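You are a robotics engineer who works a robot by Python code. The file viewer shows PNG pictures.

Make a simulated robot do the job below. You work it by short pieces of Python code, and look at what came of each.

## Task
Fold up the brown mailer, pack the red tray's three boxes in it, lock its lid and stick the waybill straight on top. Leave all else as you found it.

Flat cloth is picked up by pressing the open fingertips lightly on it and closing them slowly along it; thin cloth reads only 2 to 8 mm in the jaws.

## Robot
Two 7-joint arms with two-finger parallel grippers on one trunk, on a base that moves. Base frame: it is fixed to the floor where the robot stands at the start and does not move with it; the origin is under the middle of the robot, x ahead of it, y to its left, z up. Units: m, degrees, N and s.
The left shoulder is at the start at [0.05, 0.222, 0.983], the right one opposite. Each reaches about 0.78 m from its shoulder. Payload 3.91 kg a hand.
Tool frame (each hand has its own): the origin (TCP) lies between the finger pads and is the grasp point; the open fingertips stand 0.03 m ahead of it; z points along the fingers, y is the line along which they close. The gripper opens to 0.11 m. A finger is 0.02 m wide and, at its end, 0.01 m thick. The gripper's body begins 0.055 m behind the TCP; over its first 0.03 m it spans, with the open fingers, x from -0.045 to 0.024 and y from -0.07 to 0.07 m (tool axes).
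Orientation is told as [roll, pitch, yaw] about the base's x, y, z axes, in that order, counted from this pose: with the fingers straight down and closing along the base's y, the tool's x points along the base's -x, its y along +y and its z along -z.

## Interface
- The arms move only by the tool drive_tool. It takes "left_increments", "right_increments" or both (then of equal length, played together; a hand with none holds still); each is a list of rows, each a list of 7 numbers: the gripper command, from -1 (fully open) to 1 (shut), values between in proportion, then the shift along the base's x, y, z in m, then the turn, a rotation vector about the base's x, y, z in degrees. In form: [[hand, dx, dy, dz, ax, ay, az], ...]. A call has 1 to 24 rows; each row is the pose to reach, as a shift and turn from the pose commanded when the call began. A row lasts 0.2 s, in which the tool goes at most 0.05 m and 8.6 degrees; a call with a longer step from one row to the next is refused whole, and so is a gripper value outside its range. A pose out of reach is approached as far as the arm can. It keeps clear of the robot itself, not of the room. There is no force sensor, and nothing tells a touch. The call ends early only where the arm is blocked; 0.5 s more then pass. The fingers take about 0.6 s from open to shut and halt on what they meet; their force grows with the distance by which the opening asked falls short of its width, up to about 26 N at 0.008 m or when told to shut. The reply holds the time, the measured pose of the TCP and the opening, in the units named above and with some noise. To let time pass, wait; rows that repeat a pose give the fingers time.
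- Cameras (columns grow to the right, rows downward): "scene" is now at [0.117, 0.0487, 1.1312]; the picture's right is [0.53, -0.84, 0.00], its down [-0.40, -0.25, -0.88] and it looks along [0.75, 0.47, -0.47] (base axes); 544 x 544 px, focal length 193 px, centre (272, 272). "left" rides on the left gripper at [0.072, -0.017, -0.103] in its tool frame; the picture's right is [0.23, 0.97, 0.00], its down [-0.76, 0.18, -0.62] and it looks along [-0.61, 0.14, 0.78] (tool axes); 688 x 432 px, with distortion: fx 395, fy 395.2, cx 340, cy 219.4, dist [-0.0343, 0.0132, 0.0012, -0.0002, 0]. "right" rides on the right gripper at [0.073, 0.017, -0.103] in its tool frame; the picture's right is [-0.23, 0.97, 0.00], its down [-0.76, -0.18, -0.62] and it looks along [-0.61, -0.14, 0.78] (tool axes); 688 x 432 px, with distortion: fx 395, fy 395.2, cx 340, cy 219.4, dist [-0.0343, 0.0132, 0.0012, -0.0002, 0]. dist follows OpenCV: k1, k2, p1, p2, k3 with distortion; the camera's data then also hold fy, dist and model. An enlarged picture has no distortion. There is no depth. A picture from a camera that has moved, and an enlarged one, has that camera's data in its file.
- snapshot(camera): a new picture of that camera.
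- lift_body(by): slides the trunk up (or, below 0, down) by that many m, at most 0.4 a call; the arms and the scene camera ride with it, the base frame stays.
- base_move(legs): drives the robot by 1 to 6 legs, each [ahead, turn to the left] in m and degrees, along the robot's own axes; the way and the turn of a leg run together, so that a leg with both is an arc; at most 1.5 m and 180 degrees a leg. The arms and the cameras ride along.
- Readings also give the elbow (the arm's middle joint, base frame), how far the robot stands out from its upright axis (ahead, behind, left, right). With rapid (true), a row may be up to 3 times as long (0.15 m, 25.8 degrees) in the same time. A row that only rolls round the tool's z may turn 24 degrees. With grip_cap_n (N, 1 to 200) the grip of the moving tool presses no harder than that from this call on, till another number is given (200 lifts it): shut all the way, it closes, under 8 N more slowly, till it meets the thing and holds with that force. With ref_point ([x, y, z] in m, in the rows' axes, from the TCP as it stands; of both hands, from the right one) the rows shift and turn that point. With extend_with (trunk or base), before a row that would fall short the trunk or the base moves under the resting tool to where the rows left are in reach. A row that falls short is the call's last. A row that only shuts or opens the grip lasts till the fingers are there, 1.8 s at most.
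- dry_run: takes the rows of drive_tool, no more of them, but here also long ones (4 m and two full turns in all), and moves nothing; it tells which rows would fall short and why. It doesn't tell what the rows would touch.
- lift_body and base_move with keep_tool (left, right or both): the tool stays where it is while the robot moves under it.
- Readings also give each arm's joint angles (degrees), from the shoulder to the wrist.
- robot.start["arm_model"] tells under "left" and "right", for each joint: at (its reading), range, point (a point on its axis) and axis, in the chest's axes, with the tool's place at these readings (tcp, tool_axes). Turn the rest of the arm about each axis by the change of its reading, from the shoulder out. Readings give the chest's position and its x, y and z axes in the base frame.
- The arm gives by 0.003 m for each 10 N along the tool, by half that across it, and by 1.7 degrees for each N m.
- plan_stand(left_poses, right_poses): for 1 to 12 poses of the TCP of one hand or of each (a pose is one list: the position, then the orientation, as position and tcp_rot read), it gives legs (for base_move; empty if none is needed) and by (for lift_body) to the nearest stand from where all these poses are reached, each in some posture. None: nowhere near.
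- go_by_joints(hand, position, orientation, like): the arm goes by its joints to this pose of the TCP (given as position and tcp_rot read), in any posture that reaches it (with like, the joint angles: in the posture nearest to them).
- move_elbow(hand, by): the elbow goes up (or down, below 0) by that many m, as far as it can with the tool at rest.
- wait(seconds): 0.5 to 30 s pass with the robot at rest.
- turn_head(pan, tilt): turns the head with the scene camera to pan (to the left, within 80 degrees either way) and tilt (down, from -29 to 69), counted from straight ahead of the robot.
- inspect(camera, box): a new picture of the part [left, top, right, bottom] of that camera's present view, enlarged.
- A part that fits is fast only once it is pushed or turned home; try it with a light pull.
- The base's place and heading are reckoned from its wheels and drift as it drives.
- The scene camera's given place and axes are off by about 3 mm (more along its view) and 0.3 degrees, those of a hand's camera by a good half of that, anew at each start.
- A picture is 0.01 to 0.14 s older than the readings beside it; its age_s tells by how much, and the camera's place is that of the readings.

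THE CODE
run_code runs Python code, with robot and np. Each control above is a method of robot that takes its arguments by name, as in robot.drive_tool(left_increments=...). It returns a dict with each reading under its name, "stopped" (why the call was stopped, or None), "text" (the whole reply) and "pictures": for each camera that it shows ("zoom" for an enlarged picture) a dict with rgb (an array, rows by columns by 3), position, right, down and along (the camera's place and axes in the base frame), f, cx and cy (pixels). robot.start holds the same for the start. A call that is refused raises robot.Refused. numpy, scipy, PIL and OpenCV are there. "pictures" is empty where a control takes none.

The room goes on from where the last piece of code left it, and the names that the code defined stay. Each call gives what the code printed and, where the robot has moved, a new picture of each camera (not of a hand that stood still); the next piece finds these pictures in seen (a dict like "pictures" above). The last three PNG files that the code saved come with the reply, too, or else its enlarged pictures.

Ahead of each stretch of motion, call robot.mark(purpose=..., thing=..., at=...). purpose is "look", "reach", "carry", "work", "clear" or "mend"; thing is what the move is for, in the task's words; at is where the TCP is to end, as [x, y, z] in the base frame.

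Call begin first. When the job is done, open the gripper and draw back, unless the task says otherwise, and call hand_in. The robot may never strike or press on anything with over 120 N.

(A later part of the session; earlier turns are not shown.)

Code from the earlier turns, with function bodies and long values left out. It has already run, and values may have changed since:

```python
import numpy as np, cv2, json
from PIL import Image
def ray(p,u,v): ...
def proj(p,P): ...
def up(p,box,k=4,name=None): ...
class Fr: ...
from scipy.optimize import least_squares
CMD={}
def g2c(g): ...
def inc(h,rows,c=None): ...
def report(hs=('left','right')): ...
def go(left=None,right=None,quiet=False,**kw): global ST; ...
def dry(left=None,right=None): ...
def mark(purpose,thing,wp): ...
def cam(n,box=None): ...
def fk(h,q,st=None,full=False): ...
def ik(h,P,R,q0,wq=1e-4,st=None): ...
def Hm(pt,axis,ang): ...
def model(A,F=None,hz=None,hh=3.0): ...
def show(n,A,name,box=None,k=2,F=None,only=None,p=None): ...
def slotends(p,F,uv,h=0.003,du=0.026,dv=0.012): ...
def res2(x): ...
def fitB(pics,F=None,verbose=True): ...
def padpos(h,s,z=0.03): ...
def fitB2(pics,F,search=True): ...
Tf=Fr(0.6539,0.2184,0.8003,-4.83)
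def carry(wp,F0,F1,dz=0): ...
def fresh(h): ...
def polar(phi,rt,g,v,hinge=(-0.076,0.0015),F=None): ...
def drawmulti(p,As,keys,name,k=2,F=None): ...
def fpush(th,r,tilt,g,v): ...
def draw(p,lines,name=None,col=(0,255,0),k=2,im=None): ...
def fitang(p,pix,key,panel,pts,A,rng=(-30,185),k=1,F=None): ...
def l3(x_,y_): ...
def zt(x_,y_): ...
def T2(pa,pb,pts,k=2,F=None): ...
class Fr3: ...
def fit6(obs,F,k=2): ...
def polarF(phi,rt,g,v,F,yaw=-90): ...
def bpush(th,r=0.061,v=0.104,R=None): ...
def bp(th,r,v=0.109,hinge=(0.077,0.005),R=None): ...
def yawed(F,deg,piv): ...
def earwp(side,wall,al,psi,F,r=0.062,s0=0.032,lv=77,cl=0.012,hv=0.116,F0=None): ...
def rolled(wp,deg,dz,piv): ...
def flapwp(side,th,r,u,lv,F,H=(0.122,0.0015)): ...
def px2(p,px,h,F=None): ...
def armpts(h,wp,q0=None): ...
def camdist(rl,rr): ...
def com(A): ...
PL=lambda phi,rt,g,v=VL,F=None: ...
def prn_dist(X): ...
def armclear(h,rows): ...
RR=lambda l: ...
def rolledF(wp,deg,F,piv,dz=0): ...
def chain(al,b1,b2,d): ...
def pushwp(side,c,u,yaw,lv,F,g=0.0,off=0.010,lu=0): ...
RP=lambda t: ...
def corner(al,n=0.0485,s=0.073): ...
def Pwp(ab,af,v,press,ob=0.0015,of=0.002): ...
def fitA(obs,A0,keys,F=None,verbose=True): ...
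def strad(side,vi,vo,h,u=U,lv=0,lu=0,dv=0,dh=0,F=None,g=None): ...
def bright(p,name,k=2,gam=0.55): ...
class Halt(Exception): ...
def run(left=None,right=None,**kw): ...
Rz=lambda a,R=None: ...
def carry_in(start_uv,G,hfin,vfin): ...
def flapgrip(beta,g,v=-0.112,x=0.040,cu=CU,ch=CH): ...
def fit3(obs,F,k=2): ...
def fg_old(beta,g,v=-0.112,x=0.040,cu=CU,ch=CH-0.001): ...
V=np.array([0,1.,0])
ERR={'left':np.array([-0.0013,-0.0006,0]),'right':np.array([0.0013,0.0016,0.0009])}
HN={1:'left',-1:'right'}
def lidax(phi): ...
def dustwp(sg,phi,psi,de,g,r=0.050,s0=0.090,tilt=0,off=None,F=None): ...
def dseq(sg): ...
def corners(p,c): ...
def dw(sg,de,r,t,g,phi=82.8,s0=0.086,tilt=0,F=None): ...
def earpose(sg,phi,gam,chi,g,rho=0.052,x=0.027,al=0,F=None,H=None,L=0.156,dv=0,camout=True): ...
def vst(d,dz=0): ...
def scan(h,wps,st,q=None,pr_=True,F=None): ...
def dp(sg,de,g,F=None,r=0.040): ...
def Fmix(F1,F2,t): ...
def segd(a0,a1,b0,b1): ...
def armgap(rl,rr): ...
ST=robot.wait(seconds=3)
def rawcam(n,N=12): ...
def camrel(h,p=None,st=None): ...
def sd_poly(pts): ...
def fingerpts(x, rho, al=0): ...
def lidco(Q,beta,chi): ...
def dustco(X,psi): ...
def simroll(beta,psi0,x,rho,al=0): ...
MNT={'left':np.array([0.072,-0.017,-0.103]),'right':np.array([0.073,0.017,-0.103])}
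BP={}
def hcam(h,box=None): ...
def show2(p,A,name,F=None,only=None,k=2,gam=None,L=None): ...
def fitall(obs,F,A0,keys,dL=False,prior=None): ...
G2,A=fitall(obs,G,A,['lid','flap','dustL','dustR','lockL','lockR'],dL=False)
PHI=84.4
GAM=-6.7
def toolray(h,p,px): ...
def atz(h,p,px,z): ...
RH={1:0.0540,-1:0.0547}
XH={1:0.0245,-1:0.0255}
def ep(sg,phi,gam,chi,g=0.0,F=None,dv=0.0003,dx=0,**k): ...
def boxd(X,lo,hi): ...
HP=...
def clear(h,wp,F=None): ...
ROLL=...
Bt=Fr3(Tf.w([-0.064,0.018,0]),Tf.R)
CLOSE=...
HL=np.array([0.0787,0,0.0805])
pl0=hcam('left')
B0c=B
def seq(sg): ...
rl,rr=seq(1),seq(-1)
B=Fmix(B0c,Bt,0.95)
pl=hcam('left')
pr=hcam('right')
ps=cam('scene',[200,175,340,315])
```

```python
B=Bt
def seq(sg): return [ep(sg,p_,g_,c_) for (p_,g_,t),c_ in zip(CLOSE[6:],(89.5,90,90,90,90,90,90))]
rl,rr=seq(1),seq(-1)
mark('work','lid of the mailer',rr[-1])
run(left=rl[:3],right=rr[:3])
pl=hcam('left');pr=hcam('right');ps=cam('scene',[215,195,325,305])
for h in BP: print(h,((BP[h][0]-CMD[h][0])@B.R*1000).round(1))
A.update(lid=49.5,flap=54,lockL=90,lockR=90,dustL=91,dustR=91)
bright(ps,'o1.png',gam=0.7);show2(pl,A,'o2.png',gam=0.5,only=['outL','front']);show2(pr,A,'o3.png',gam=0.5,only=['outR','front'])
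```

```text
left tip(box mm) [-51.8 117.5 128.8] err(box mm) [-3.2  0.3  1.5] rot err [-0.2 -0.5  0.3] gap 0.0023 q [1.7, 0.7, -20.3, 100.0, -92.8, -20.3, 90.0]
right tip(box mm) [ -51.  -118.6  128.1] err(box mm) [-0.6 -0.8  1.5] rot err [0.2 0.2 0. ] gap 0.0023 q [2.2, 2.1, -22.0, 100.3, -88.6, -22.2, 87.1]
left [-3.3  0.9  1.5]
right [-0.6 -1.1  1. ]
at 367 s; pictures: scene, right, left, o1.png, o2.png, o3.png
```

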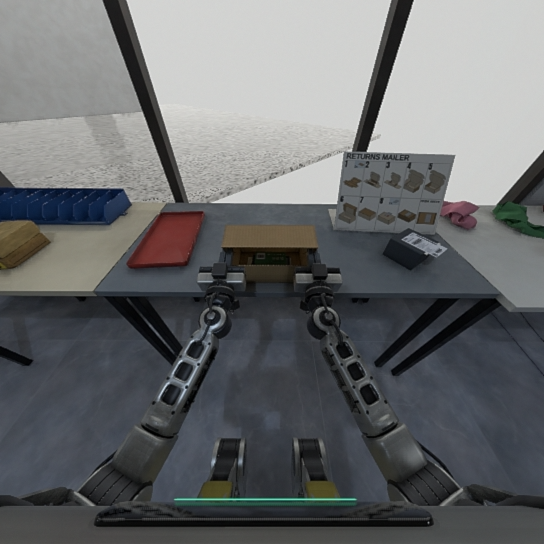

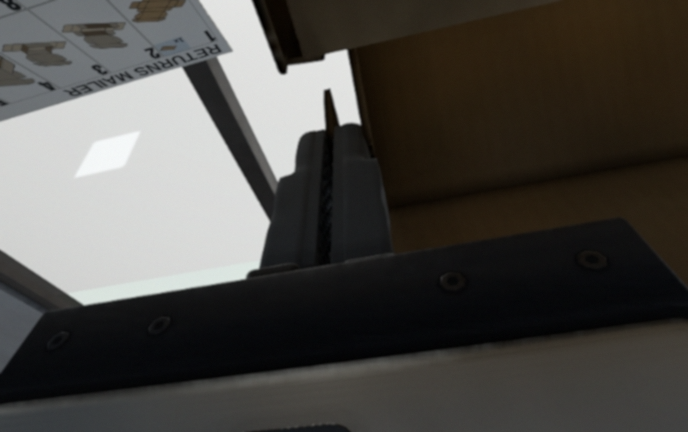

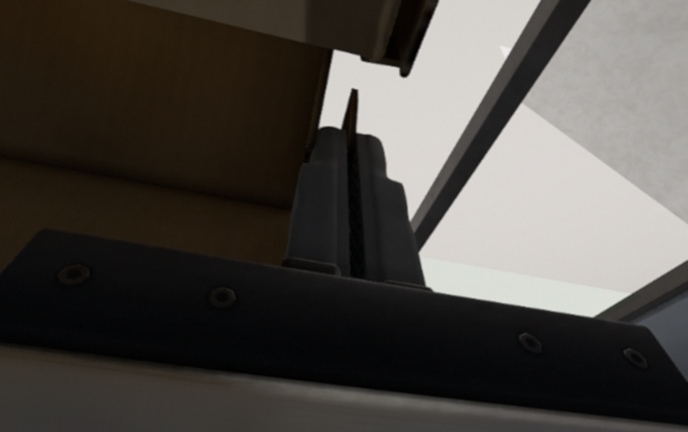

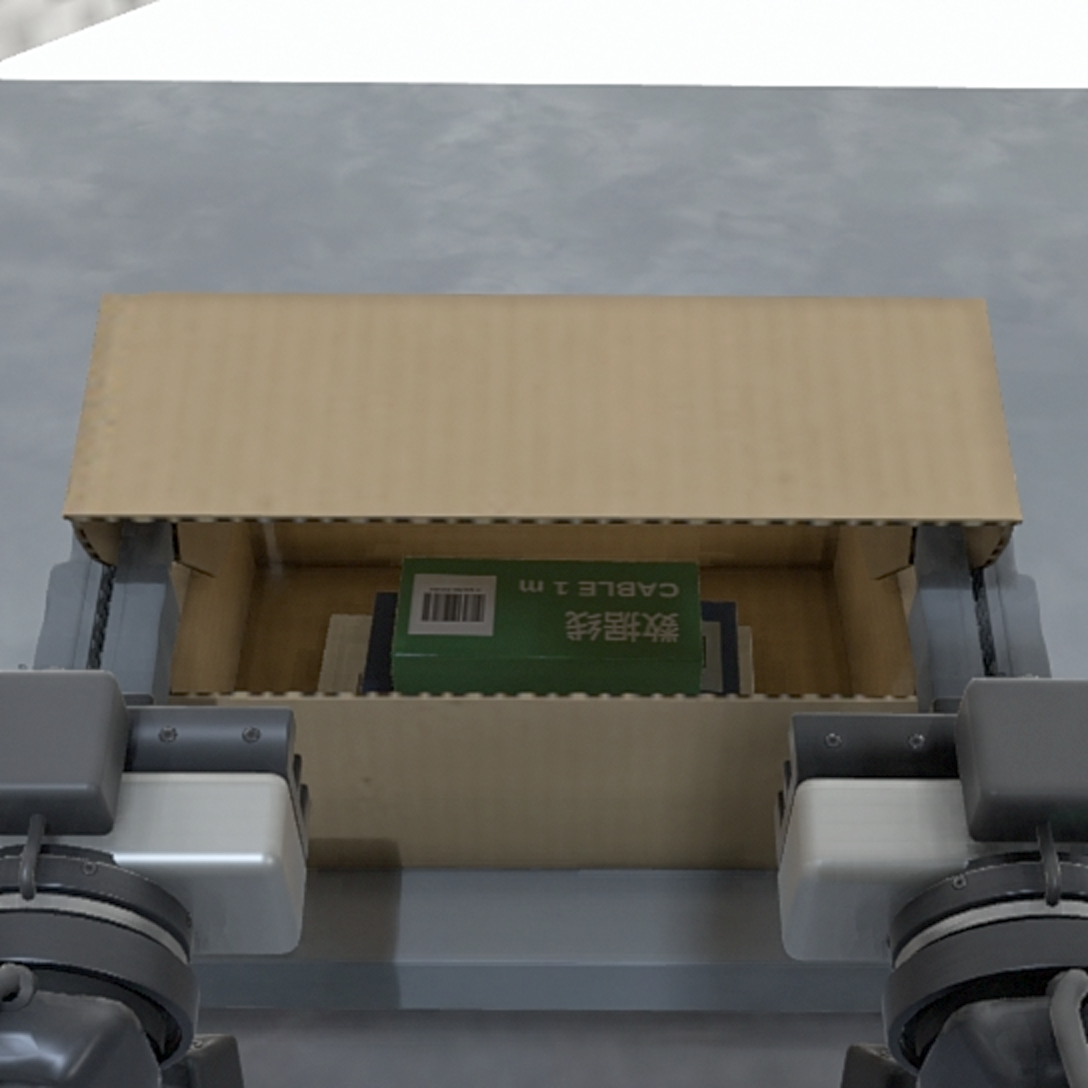

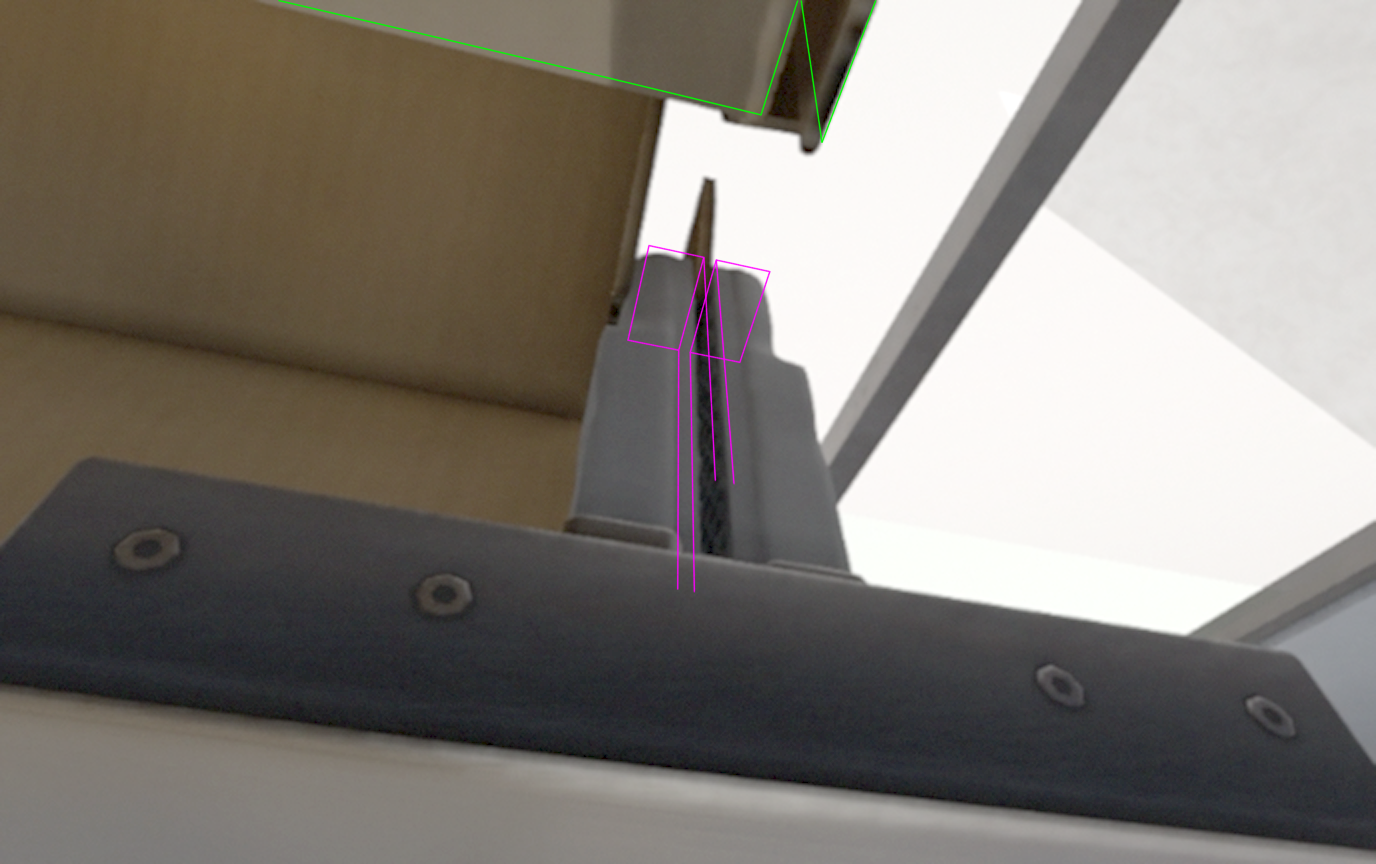

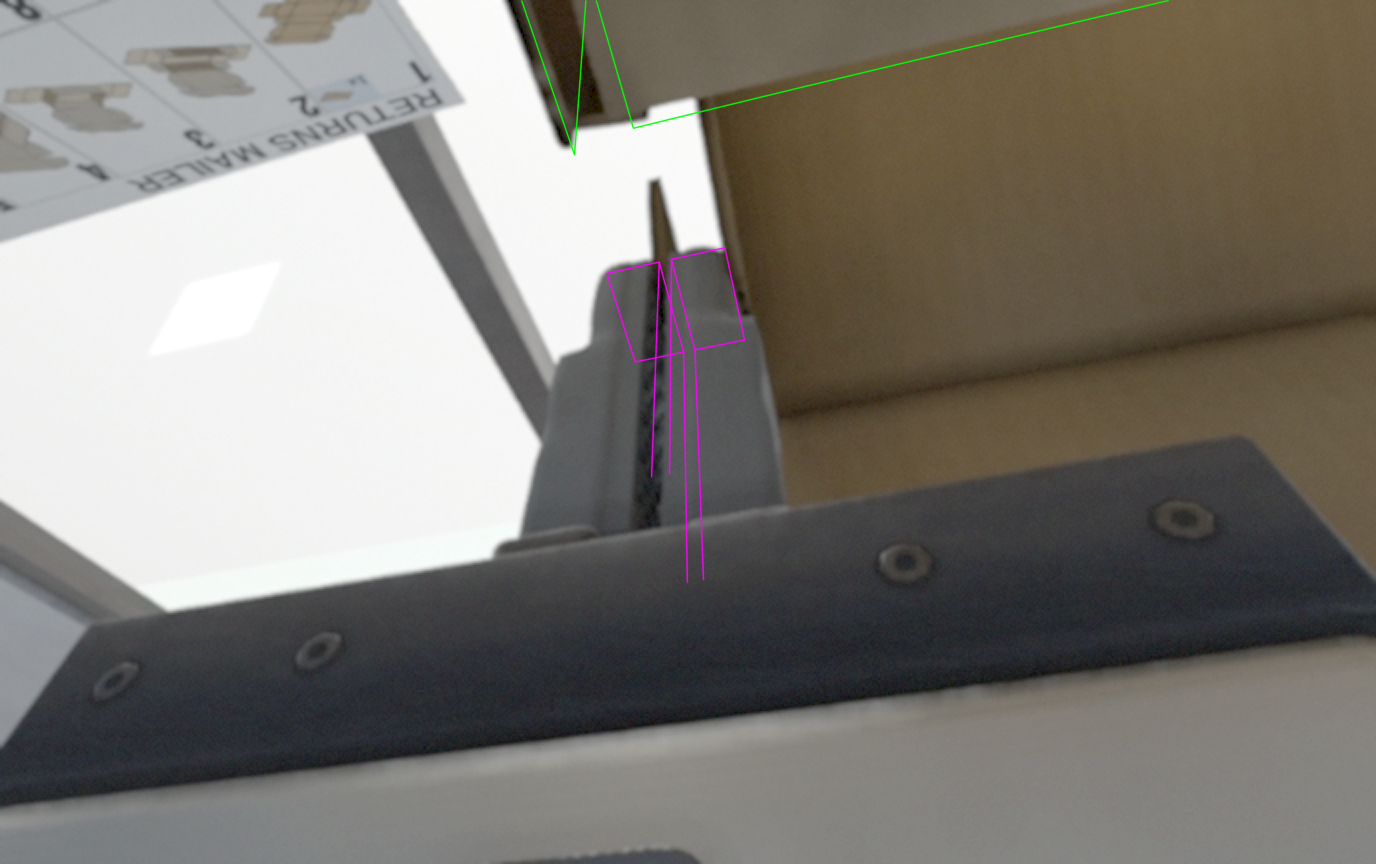

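```python
ERR['left']=np.array([-0.0022,0.0008,0.0012]);ERR['right']=np.array([-0.0004,-0.0007,0.0008])
S_=[(40,8),(37.5,2.5),(35,-3.5),(32.5,-8.5),(30.5,-11.5)]
rl=[ep(1,p_,g_,90) for p_,g_ in S_];rr=[ep(-1,p_,g_,90) for p_,g_ in S_]
mark('work','lock ears of the mailer',rr[-1])
run(left=rl,right=rr)
pl=hcam('left');pr=hcam('right');ps=cam('scene',[215,195,325,305])
for h in BP: print(h,((BP[h][0]-CMD[h][0])@B.R*1000).round(1))
zl=hcam('left',[290,10,430,130]);zr=hcam('right',[250,10,390,130])
bright(ps,'o1.png',gam=0.7);bright(zl,'o2.png',gam=0.45);bright(zr,'o3.png',gam=0.45)
```

```text
left tip(box mm) [-90.1 117.1 112.7] err(box mm) [-1.9  0.4  1.8] rot err [-0.6 -0.9  0.5] gap 0.0023 q [2.7, 10.9, -29.4, 118.1, -35.8, -48.8, 43.9]
right tip(box mm) [ -91.9 -116.4  110.7] err(box mm) [-0.7  0.2  0.5] rot err [ 0.6  0.2 -0. ] gap 0.0023 q [1.7, 8.2, -28.4, 118.4, -35.2, -48.9, 40.4]
left [-1.9  1.4  0.8]
right [-0.2  0.1  0.8]
at 368 s; pictures: scene, right, left, o1.png, o2.png, o3.png
```

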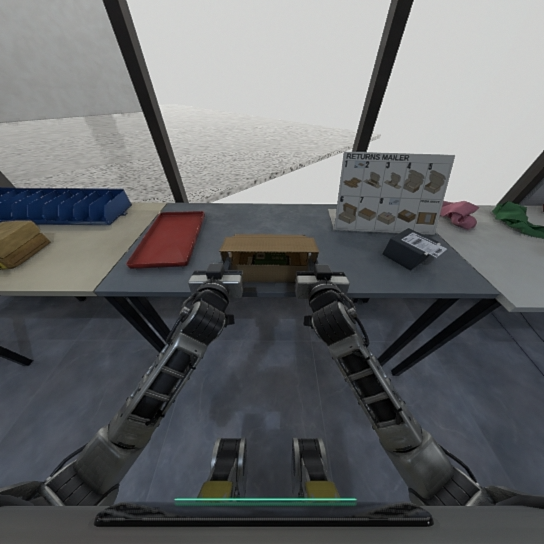

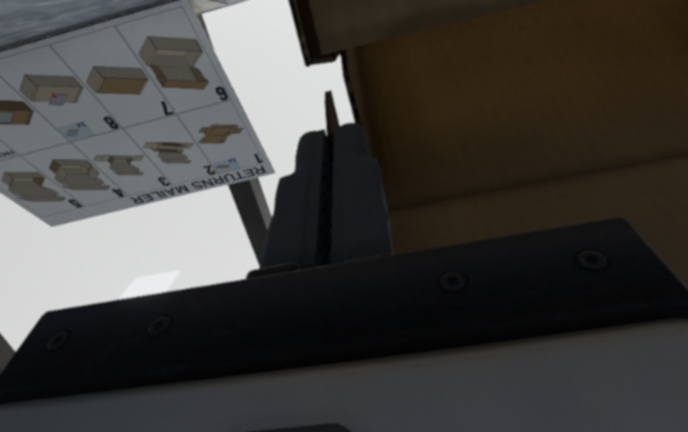

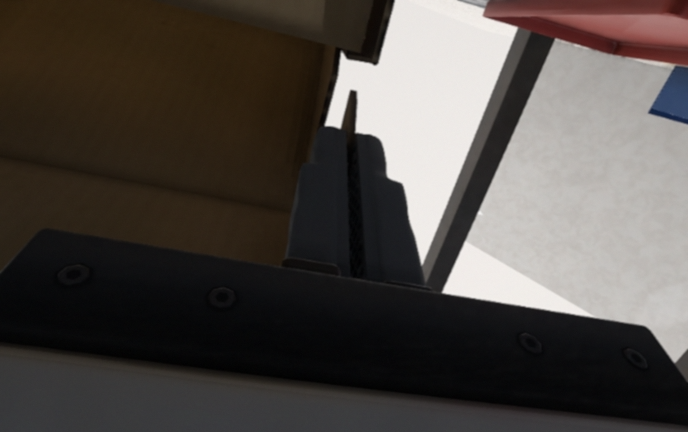

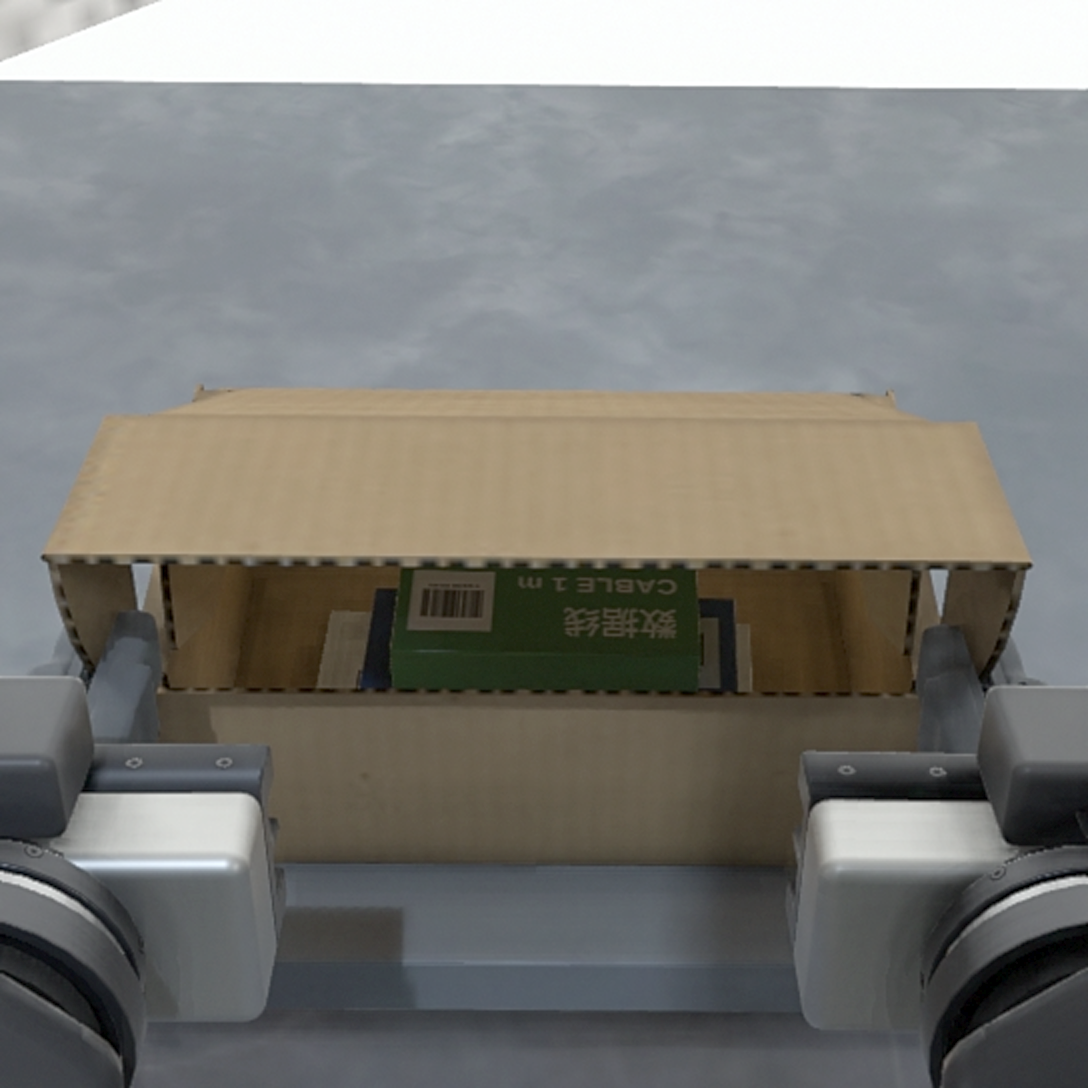

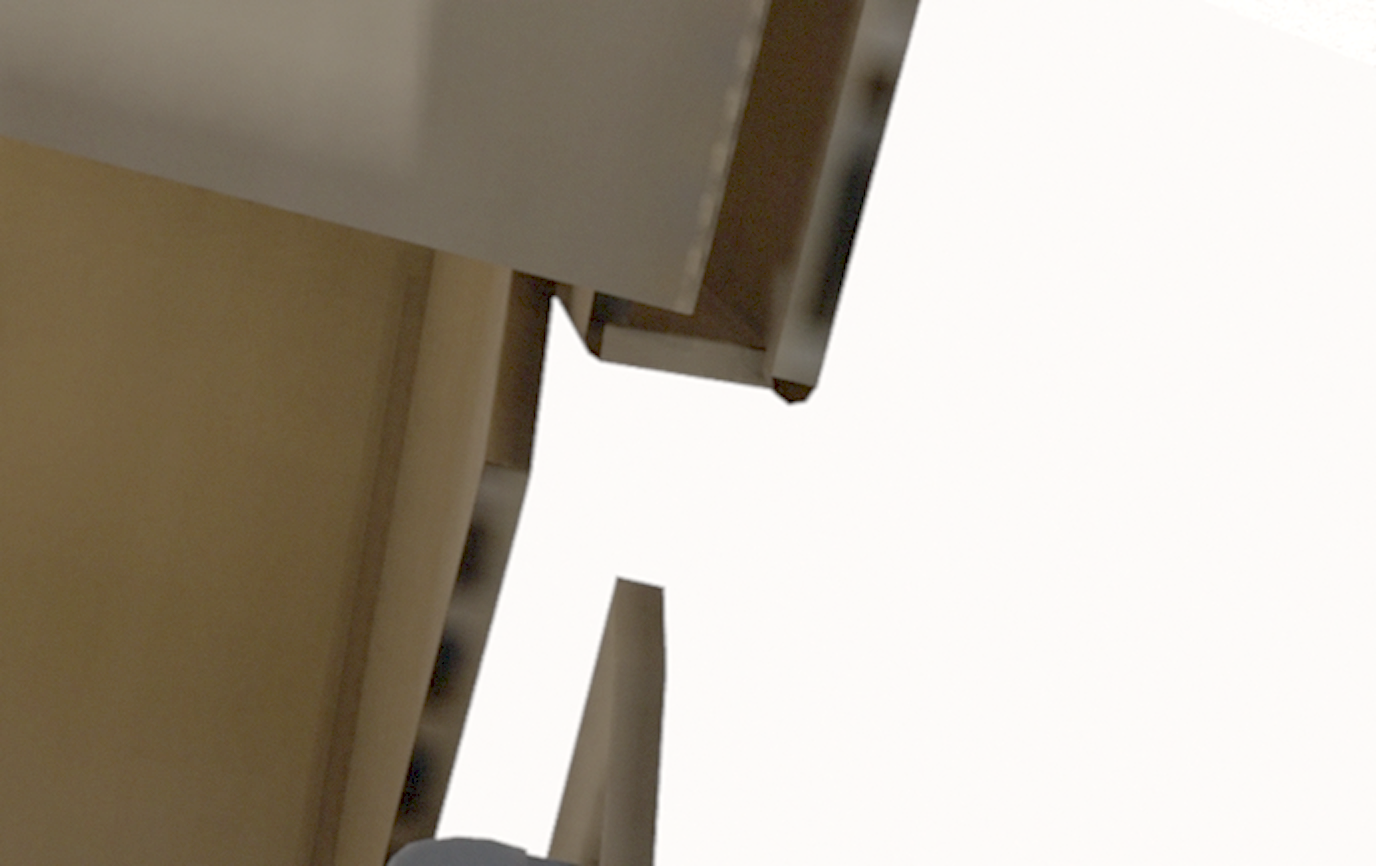

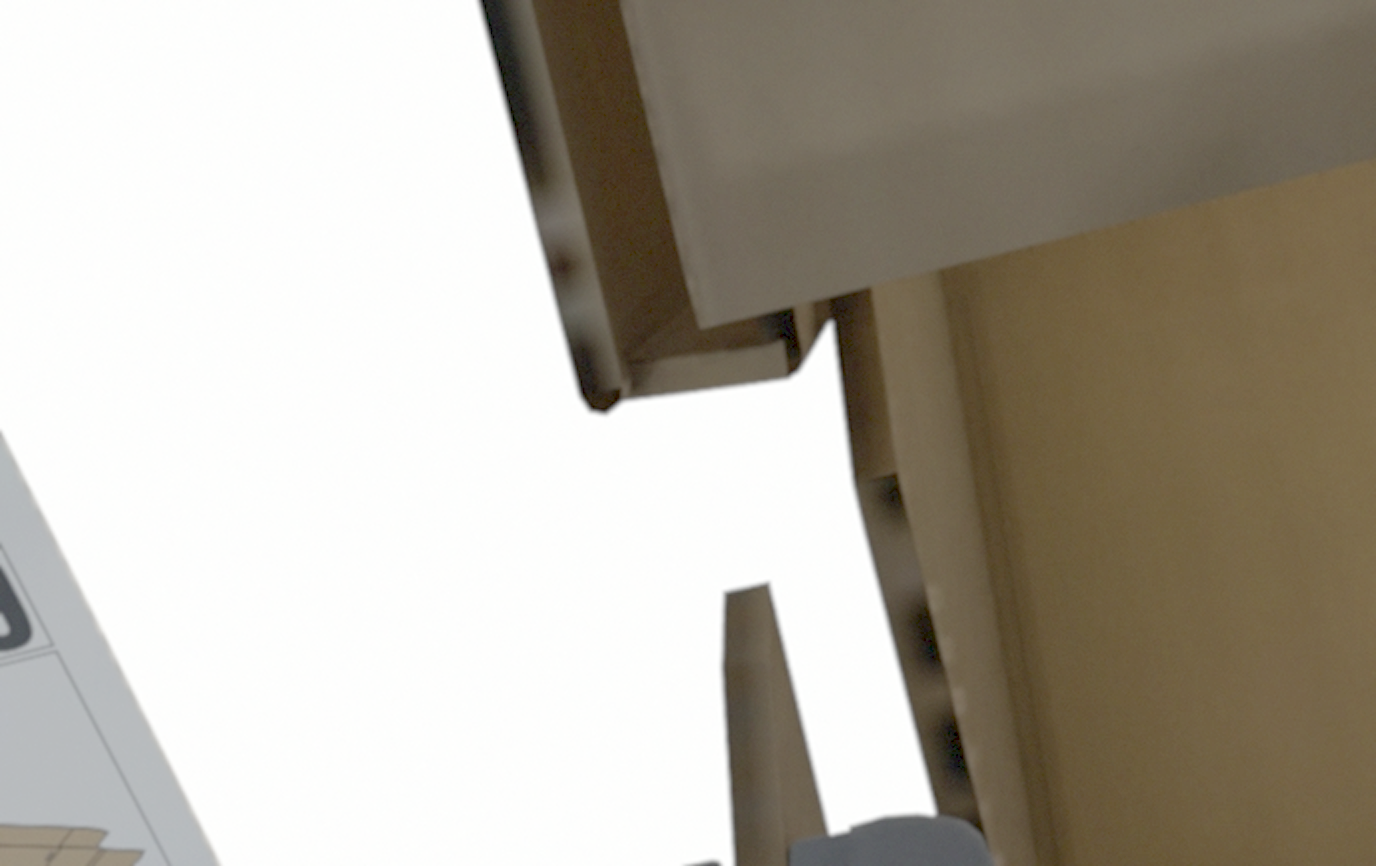

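```python
def onplane(p,px,ax,val,F=None):
    F=F or B;o,d=ray(p,(px[0]+.5)/2-.5,(px[1]+.5)/2-.5);o=F.l(o)*1000;d=d@F.R;return (o+d*(val-o[ax])/d[ax]).round(1)
def tipw(h,p,px,z=50):
    t=atz(h,p,px,z);P,R=BP[h];return t,(B.l(P+R@t/1000)*1000).round(1)
for h,p,ear,fw,ow,top in(('left',zl,[(618,577),(664,588)],[(765,0),(692,314)],[(862,0),(773,377)],(795,404)),('right',zr,[(768,583),(725,593)],[(622,0),(702,328)],[(530,0),(622,385)],(600,412))):
    print(h,'ear',[tipw(h,p,e) for e in ear])
    for u in(-75,-78,-81): print('  u',u,'front edge',[onplane(p,a,0,u-1) for a in fw],'outer inner',[onplane(p,a,0,u) for a in ow],'top',onplane(p,top,0,u))
print('front bottom',px2(ps,(450,865),0.0),px2(ps,(750,865),0.0),'front top',px2(ps,(200,695),0.0775),px2(ps,(880,697),0.0775))
print('back corners',px2(ps,(200,387),0.081),px2(ps,(891,391),0.081))
```

```text
left ear [(array([16.7, -3. , 50. ]), array([-73.5, 115. ,  91.6])), (array([16.7, -0.5, 50. ]), array([-73.5, 117.5,  91.6]))]
  u -75 front edge [array([-76. , 115. ,  63.2]), array([-76. , 115.2,  77.8])] outer inner [array([-75. , 119.8,  62. ]), array([-75. , 120.2,  79.8])] top [-75.  121.7  80.8]
  u -78 front edge [array([-79. , 114.7,  63.3]), array([-79. , 114.8,  77.6])] outer inner [array([-78. , 119.4,  62.1]), array([-78. , 119.8,  79.6])] top [-78.  121.3  80.6]
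  u -81 front edge [array([-82. , 114.3,  63.4]), array([-82. , 114.5,  77.4])] outer inner [array([-81. , 119. ,  62.2]), array([-81. , 119.3,  79.3])] top [-81.  120.8  80.3]
right ear [(array([17.2,  1.2, 50. ]), array([ -75.4, -115. ,   90.2])), (array([17.2, -1.3, 50. ]), array([ -75.4, -117.5,   90.2]))]
  u -75 front edge [array([ -76. , -115.2,   60.7]), array([ -76. , -115.2,   76.6])] outer inner [array([ -75. , -119.9,   59.6]), array([ -75. , -120.2,   78.4])] top [ -75.  -121.8   79.5]
  u -78 front edge [array([ -79. , -114.9,   60.9]), array([ -79. , -114.9,   76.4])] outer inner [array([ -78. , -119.5,   59.7]), array([ -78. , -119.9,   78.2])] top [ -78.  -121.4   79.3]
  u -81 front edge [array([ -82. , -114.6,   61. ]), array([ -82. , -114.6,   76.3])] outer inner [array([ -81. , -119.2,   59.9]), array([ -81. , -119.5,   78. ])] top [ -81.  -120.9   79. ]
front bottom [-73.3497  28.9475   0.    ] [-72.2252 -68.5555   0.    ] front top [-76.4342  99.8041  77.5   ] [ -74.7108 -100.8952   77.5   ]
back corners [ 77.5846 120.8024  81.    ] [  79.0305 -121.592    81.    ]
at 368 s; pictures: none, as the robot has not moved
```

```python
def flapfit(obs,x0,F=None,RE=72.5,verbose=True):
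    """obs: (pic,(x along flap,v,depth),px2x,weight); unknown Cu,Ch,gam,dv,yaw"""
    F=F or B
    def pt(y,Q):
        a=np.radians(y[2]);f=np.array([-np.cos(a),0,-np.sin(a)]);d=np.array([np.sin(a),0,-np.cos(a)])
        return np.array([y[0]-np.radians(y[4])*Q[1],y[3],y[1]])+f*Q[0]+V*Q[1]+d*Q[2]
    def f(y):
        out=[]
        for p,Q,px,w in obs:
            X=F.w(pt(y,Q)/1000);d=np.linalg.norm(X-p['position']);r_=(proj(p,X)[0]-((np.array(px)+.5)/2-.5))/p['f']*d*1000
            out+=list(r_*np.array(w))
        return np.array(out)
    s=least_squares(f,x0)
    if verbose: print(s.x.round(1),s.fun.round(1));print('tips',pt(s.x,(5,117,RE)).round(1),pt(s.x,(5,-117,RE)).round(1))
    return s.x
ob=[(ps,(0,118.5,-1.3),(103,416),(.5,1)),(ps,(0,-118.5,-1.3),(977,422),(.5,1)),(ps,(77,118.5,-1.3),(41,555),(.5,1)),(ps,(77,-118.5,-1.3),(1032,563),(.5,1))]
flapfit(ob,[-55,160,-11,0,0])
for RE in(71,72.5):
    flapfit(ob+[(zl,(5,116.25,RE),(641,582),(0.1,1)),(zr,(5,-116.25,RE),(746,588),(0.1,1))],[-55,160,-11,0,0],RE=RE)
print('nominal C',(HL+0.156*lidax(30.5)[0])*1000)
Image.fromarray(np.vstack([bright(pl,'o1.png',gam=0.4)[:600],bright(pr,'o1.png',gam=0.4)[:600]])).save('o1.png')
print(atz('left',pl0,(709,173),50))
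Image.fromarray(np.hstack([up(pl0,(300,60,420,180),5),up(pl,(300,60,420,180),5)])).save('o2.png')
```

```text
[-55.4 160.1  -9.6  -0.4   0.1] [ 0.2 -0.1 -0.   0.1 -0.1  0.1  0.  -0.1]
tips [-72.7 116.6  89.4] [ -72.1 -117.4   89.4]
[-55.8 160.4  -9.6  -0.2   0.2] [-0.  -0.  -0.1  0.  -0.4  0.2 -0.  -0.2 -0.  -0.6  0.   0.6]
tips [-72.9 116.8  91.2] [ -72.1 -117.2   91.2]
[-57.3 161.4  -9.7  -0.2   0.2] [-0.2 -0.1  0.1 -0.  -0.6  0.1  0.2 -0.2  0.  -0.7  0.   0.5]
tips [-74.8 116.8  90.8] [ -74.  -117.2   90.8]
nominal C [-55.7141   0.     159.676 ]
[-129.2   96.5   50. ]
at 368 s; pictures: o1.png, o2.png
```

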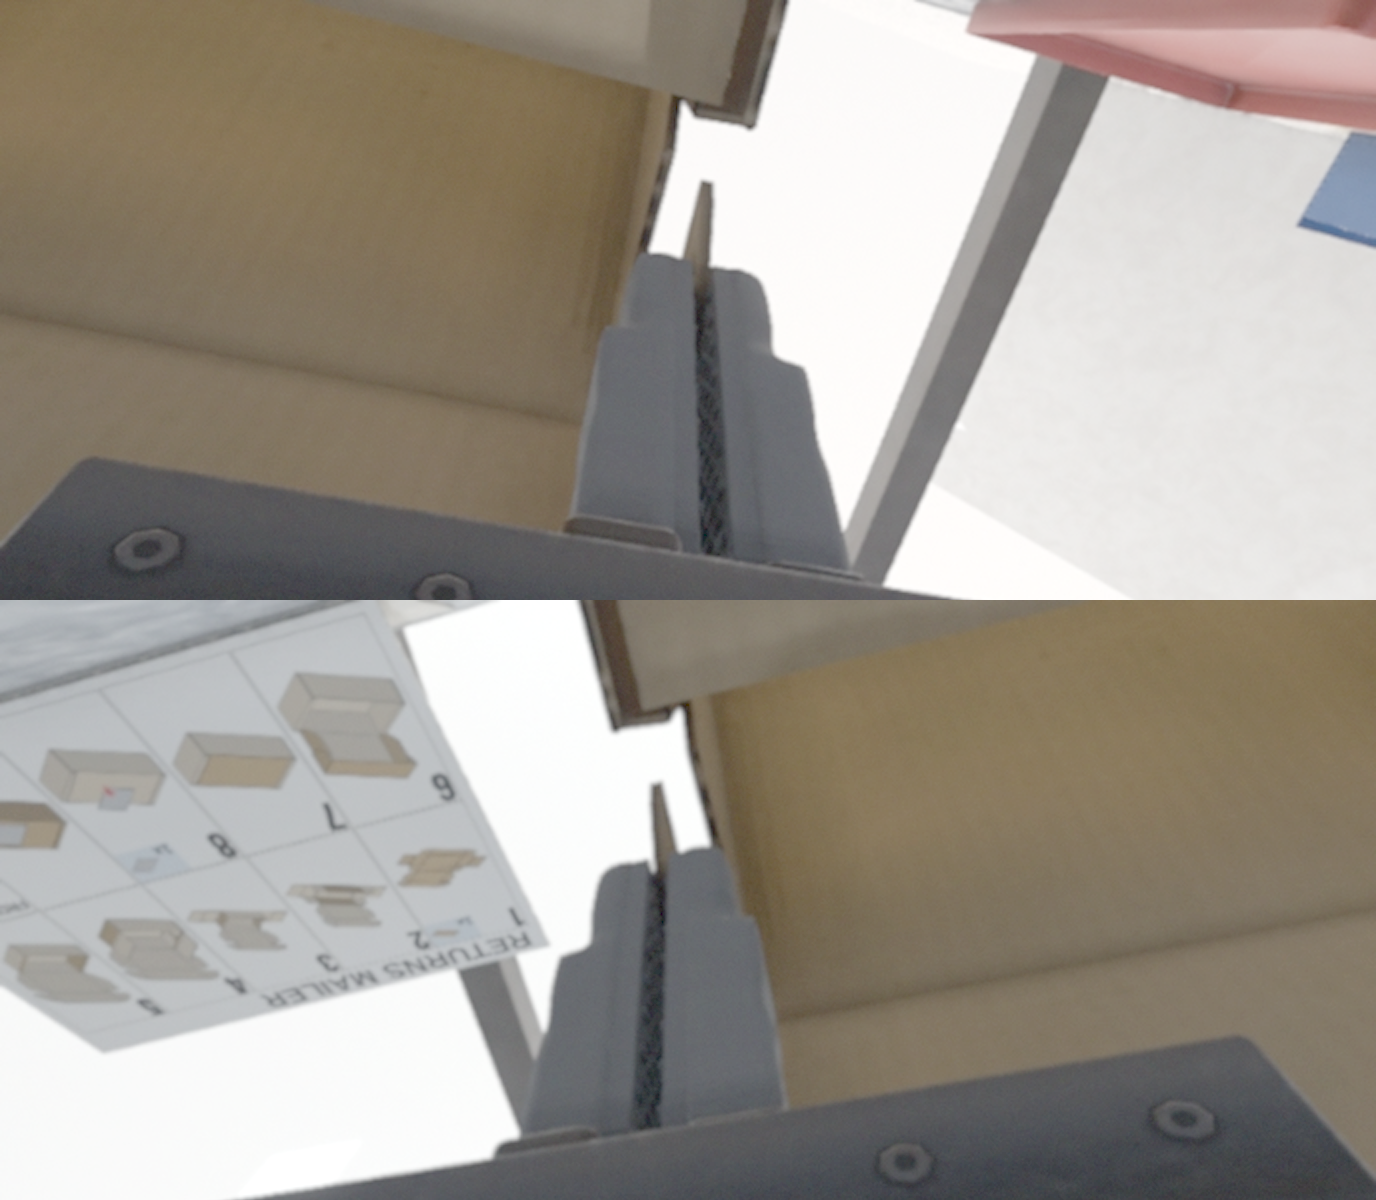

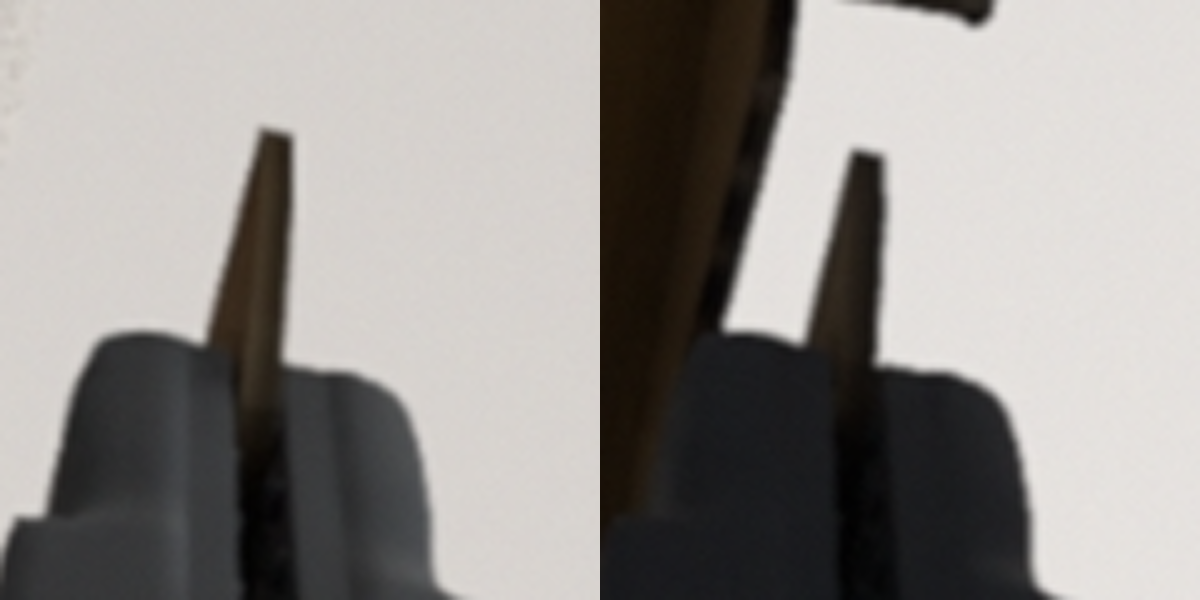

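```python
CHI={1:88.9,-1:88.9};DG=1.9
S_=[(28.5,-11.5),(26,-10),(23,-7)]
rl=[ep(1,p_,g_-DG,CHI[1]) for p_,g_ in S_];rr=[ep(-1,p_,g_-DG,CHI[-1]) for p_,g_ in S_]
mark('work','lock ears of the mailer',rr[-1])
run(left=rl,right=rr)
pl=hcam('left');pr=hcam('right');ps=cam('scene',[215,195,325,305])
for h in BP: print(h,((BP[h][0]-CMD[h][0])@B.R*1000).round(1))
zl=hcam('left',[290,40,430,160]);zr=hcam('right',[250,40,390,160])
bright(ps,'o1.png',gam=0.7);bright(zl,'o2.png',gam=0.45);bright(zr,'o3.png',gam=0.45)
```

```text
left tip(box mm) [-96.2 119.   92.8] err(box mm) [-1.   1.4  1.8] rot err [-0.6 -0.6  0.4] gap 0.0024 q [-1.3, 10.7, -28.8, 115.6, -43.0, -42.0, 48.6]
right tip(box mm) [ -98.4 -117.4   92. ] err(box mm) [-0.2  0.2  1.6] rot err [ 0.4  0.4 -0.1] gap 0.0023 q [-2.4, 8.0, -27.8, 115.9, -42.3, -41.9, 45.0]
left [-1.9  1.8  1. ]
right [-0.3 -0.1  0.9]
at 369 s; pictures: scene, right, left, o1.png, o2.png, o3.png
```

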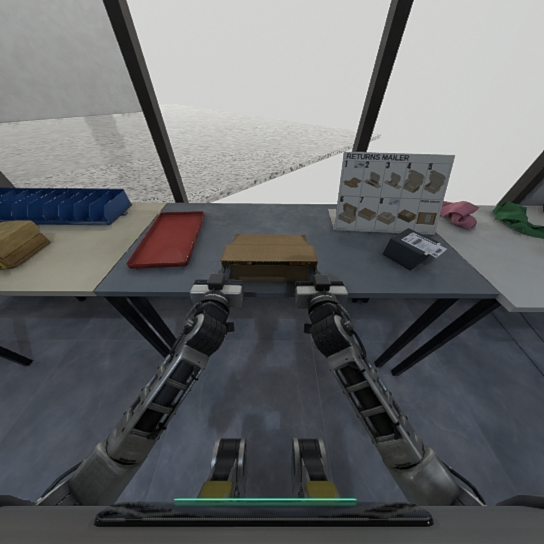

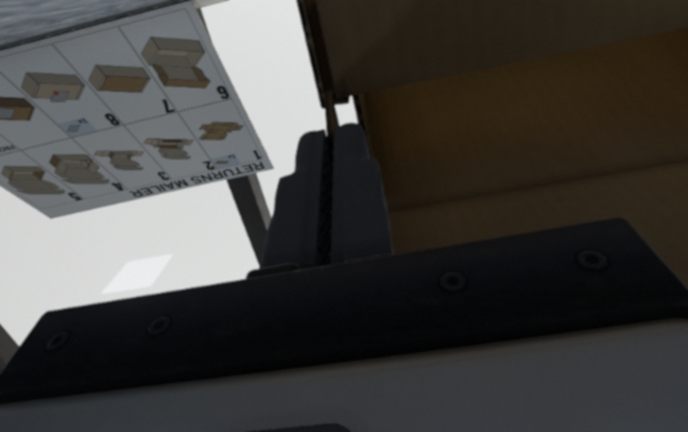

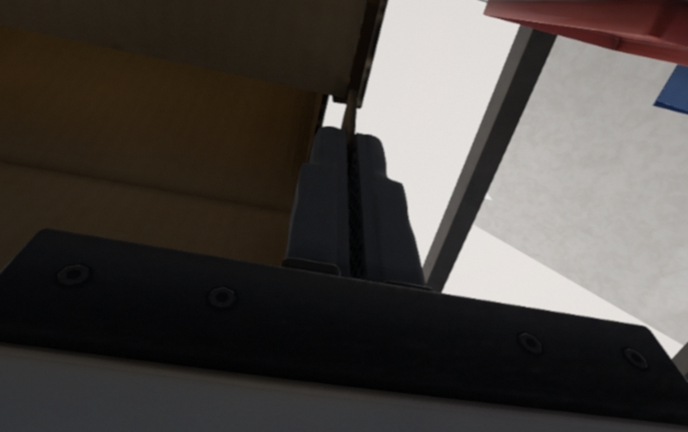

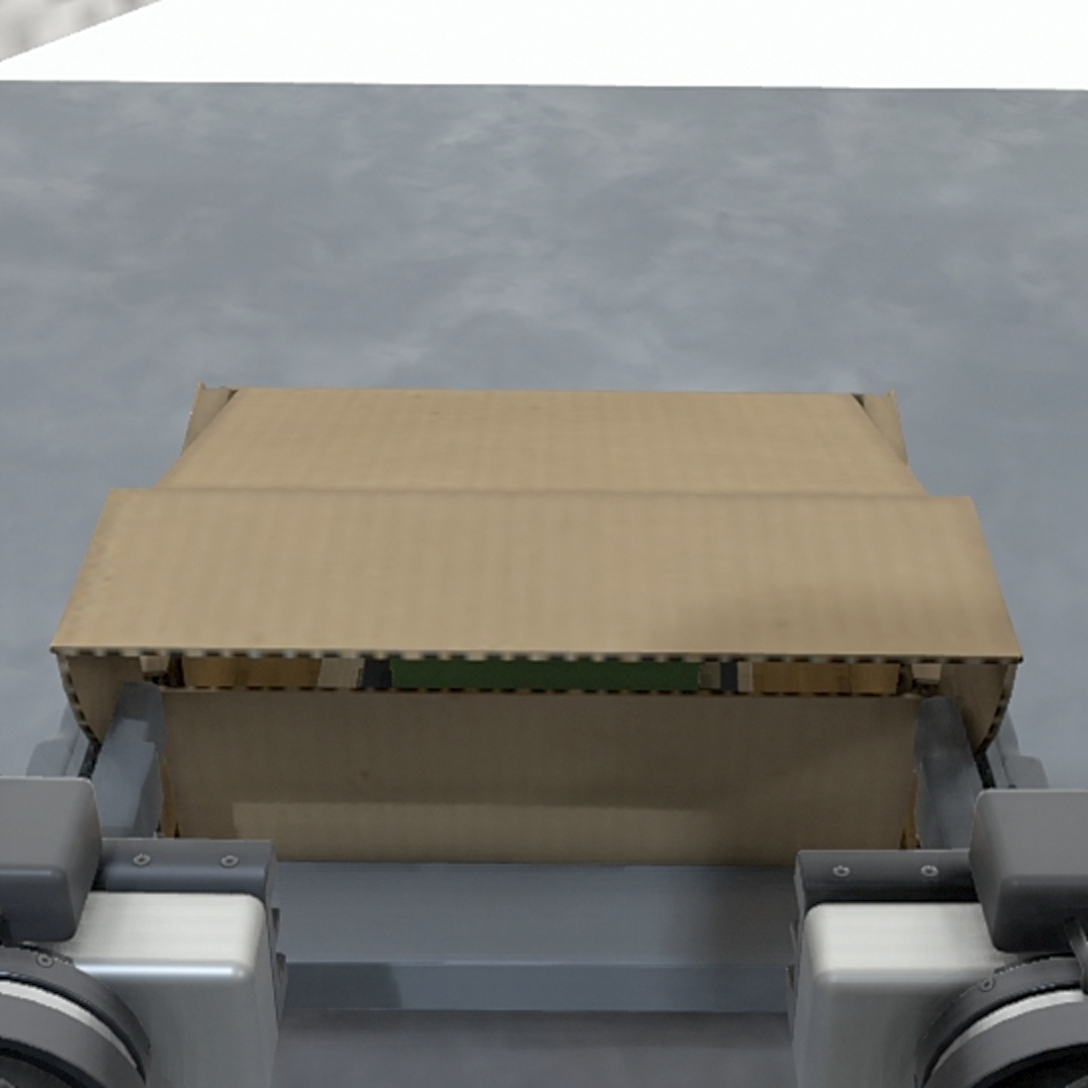

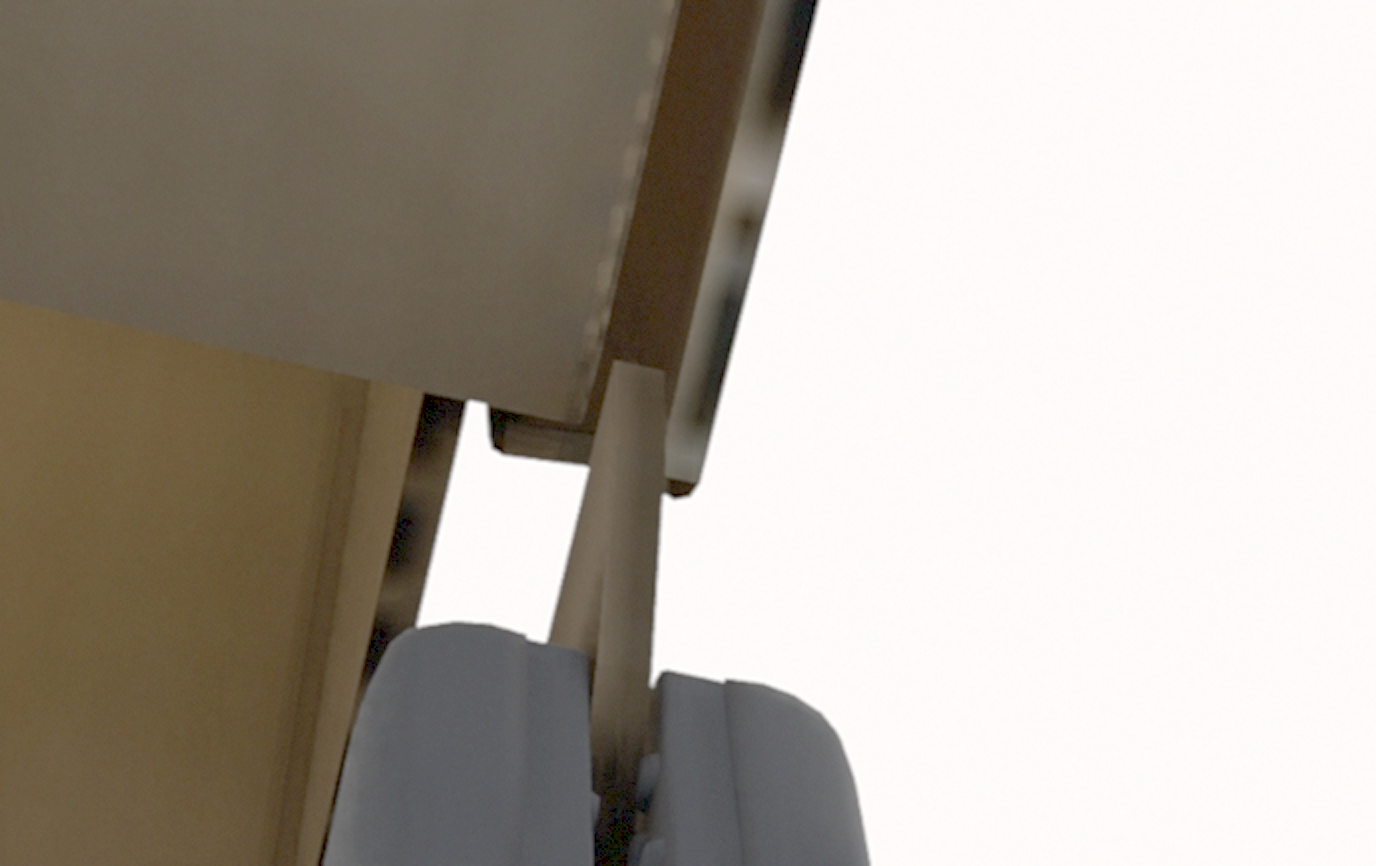

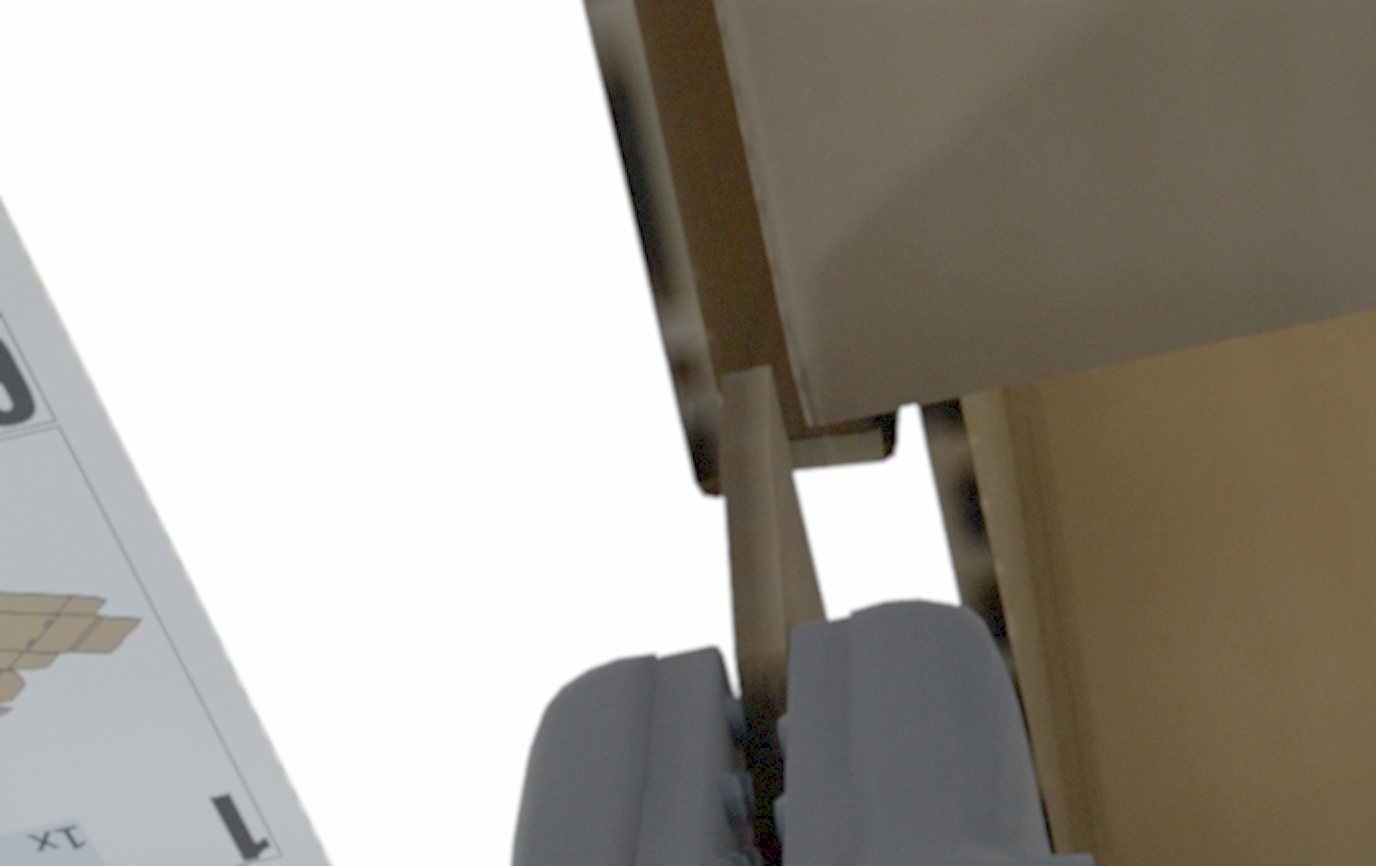

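```python
S_=[(22,-4),(20.5,-1),(18.5,2),(16,4.6),(13,8.5),(10.5,13),(8.5,17.5)]
CH_=[88.8,88.8,88.8,88.8,88.9,89,89]
rl=[ep(1,p_,g_-DG,c_) for (p_,g_),c_ in zip(S_,CH_)];rr=[ep(-1,p_,g_-DG,c_+0.1) for (p_,g_),c_ in zip(S_,CH_)]
print([clear('left',r_) for r_ in rl[-2:]]);r_=dry(left=rl,right=rr);assert 'every row is in reach' in r_['text']
mark('work','lock ears of the mailer',rr[-1])
run(left=rl[:4],right=rr[:4])
pl=hcam('left');pr=hcam('right');ps=cam('scene',[215,205,325,315])
for h in BP: print(h,((BP[h][0]-CMD[h][0])@B.R*1000).round(1))
zl=hcam('left',[290,40,430,160]);zr=hcam('right',[250,40,390,160])
bright(ps,'o1.png',gam=0.7);bright(zl,'o2.png',gam=0.5);bright(zr,'o3.png',gam=0.5)
```

```text
[[109, 69, 84, 53, 139], [106, 63, 77, 45, 131]]
every row is in reach
left tip(box mm) [-91.3 119.8  69.7] err(box mm) [-0.3  2.1  2. ] rot err [-0.9 -0.9  0.2] gap 0.0024 q [-6.9, 2.5, -21.6, 103.6, -83.9, -21.7, 81.5]
right tip(box mm) [ -93.6 -117.1   68.6] err(box mm) [0.2 0.7 1.8] rot err [ 0.1  0.3 -0.2] gap 0.0023 q [-4.0, 8.6, -28.6, 104.2, -78.0, -30.5, 80.2]
left [-1.1  1.3  1.8]
right [ 0.1 -0.1  2.2]
at 371 s; pictures: scene, right, left, o1.png, o2.png, o3.png
```

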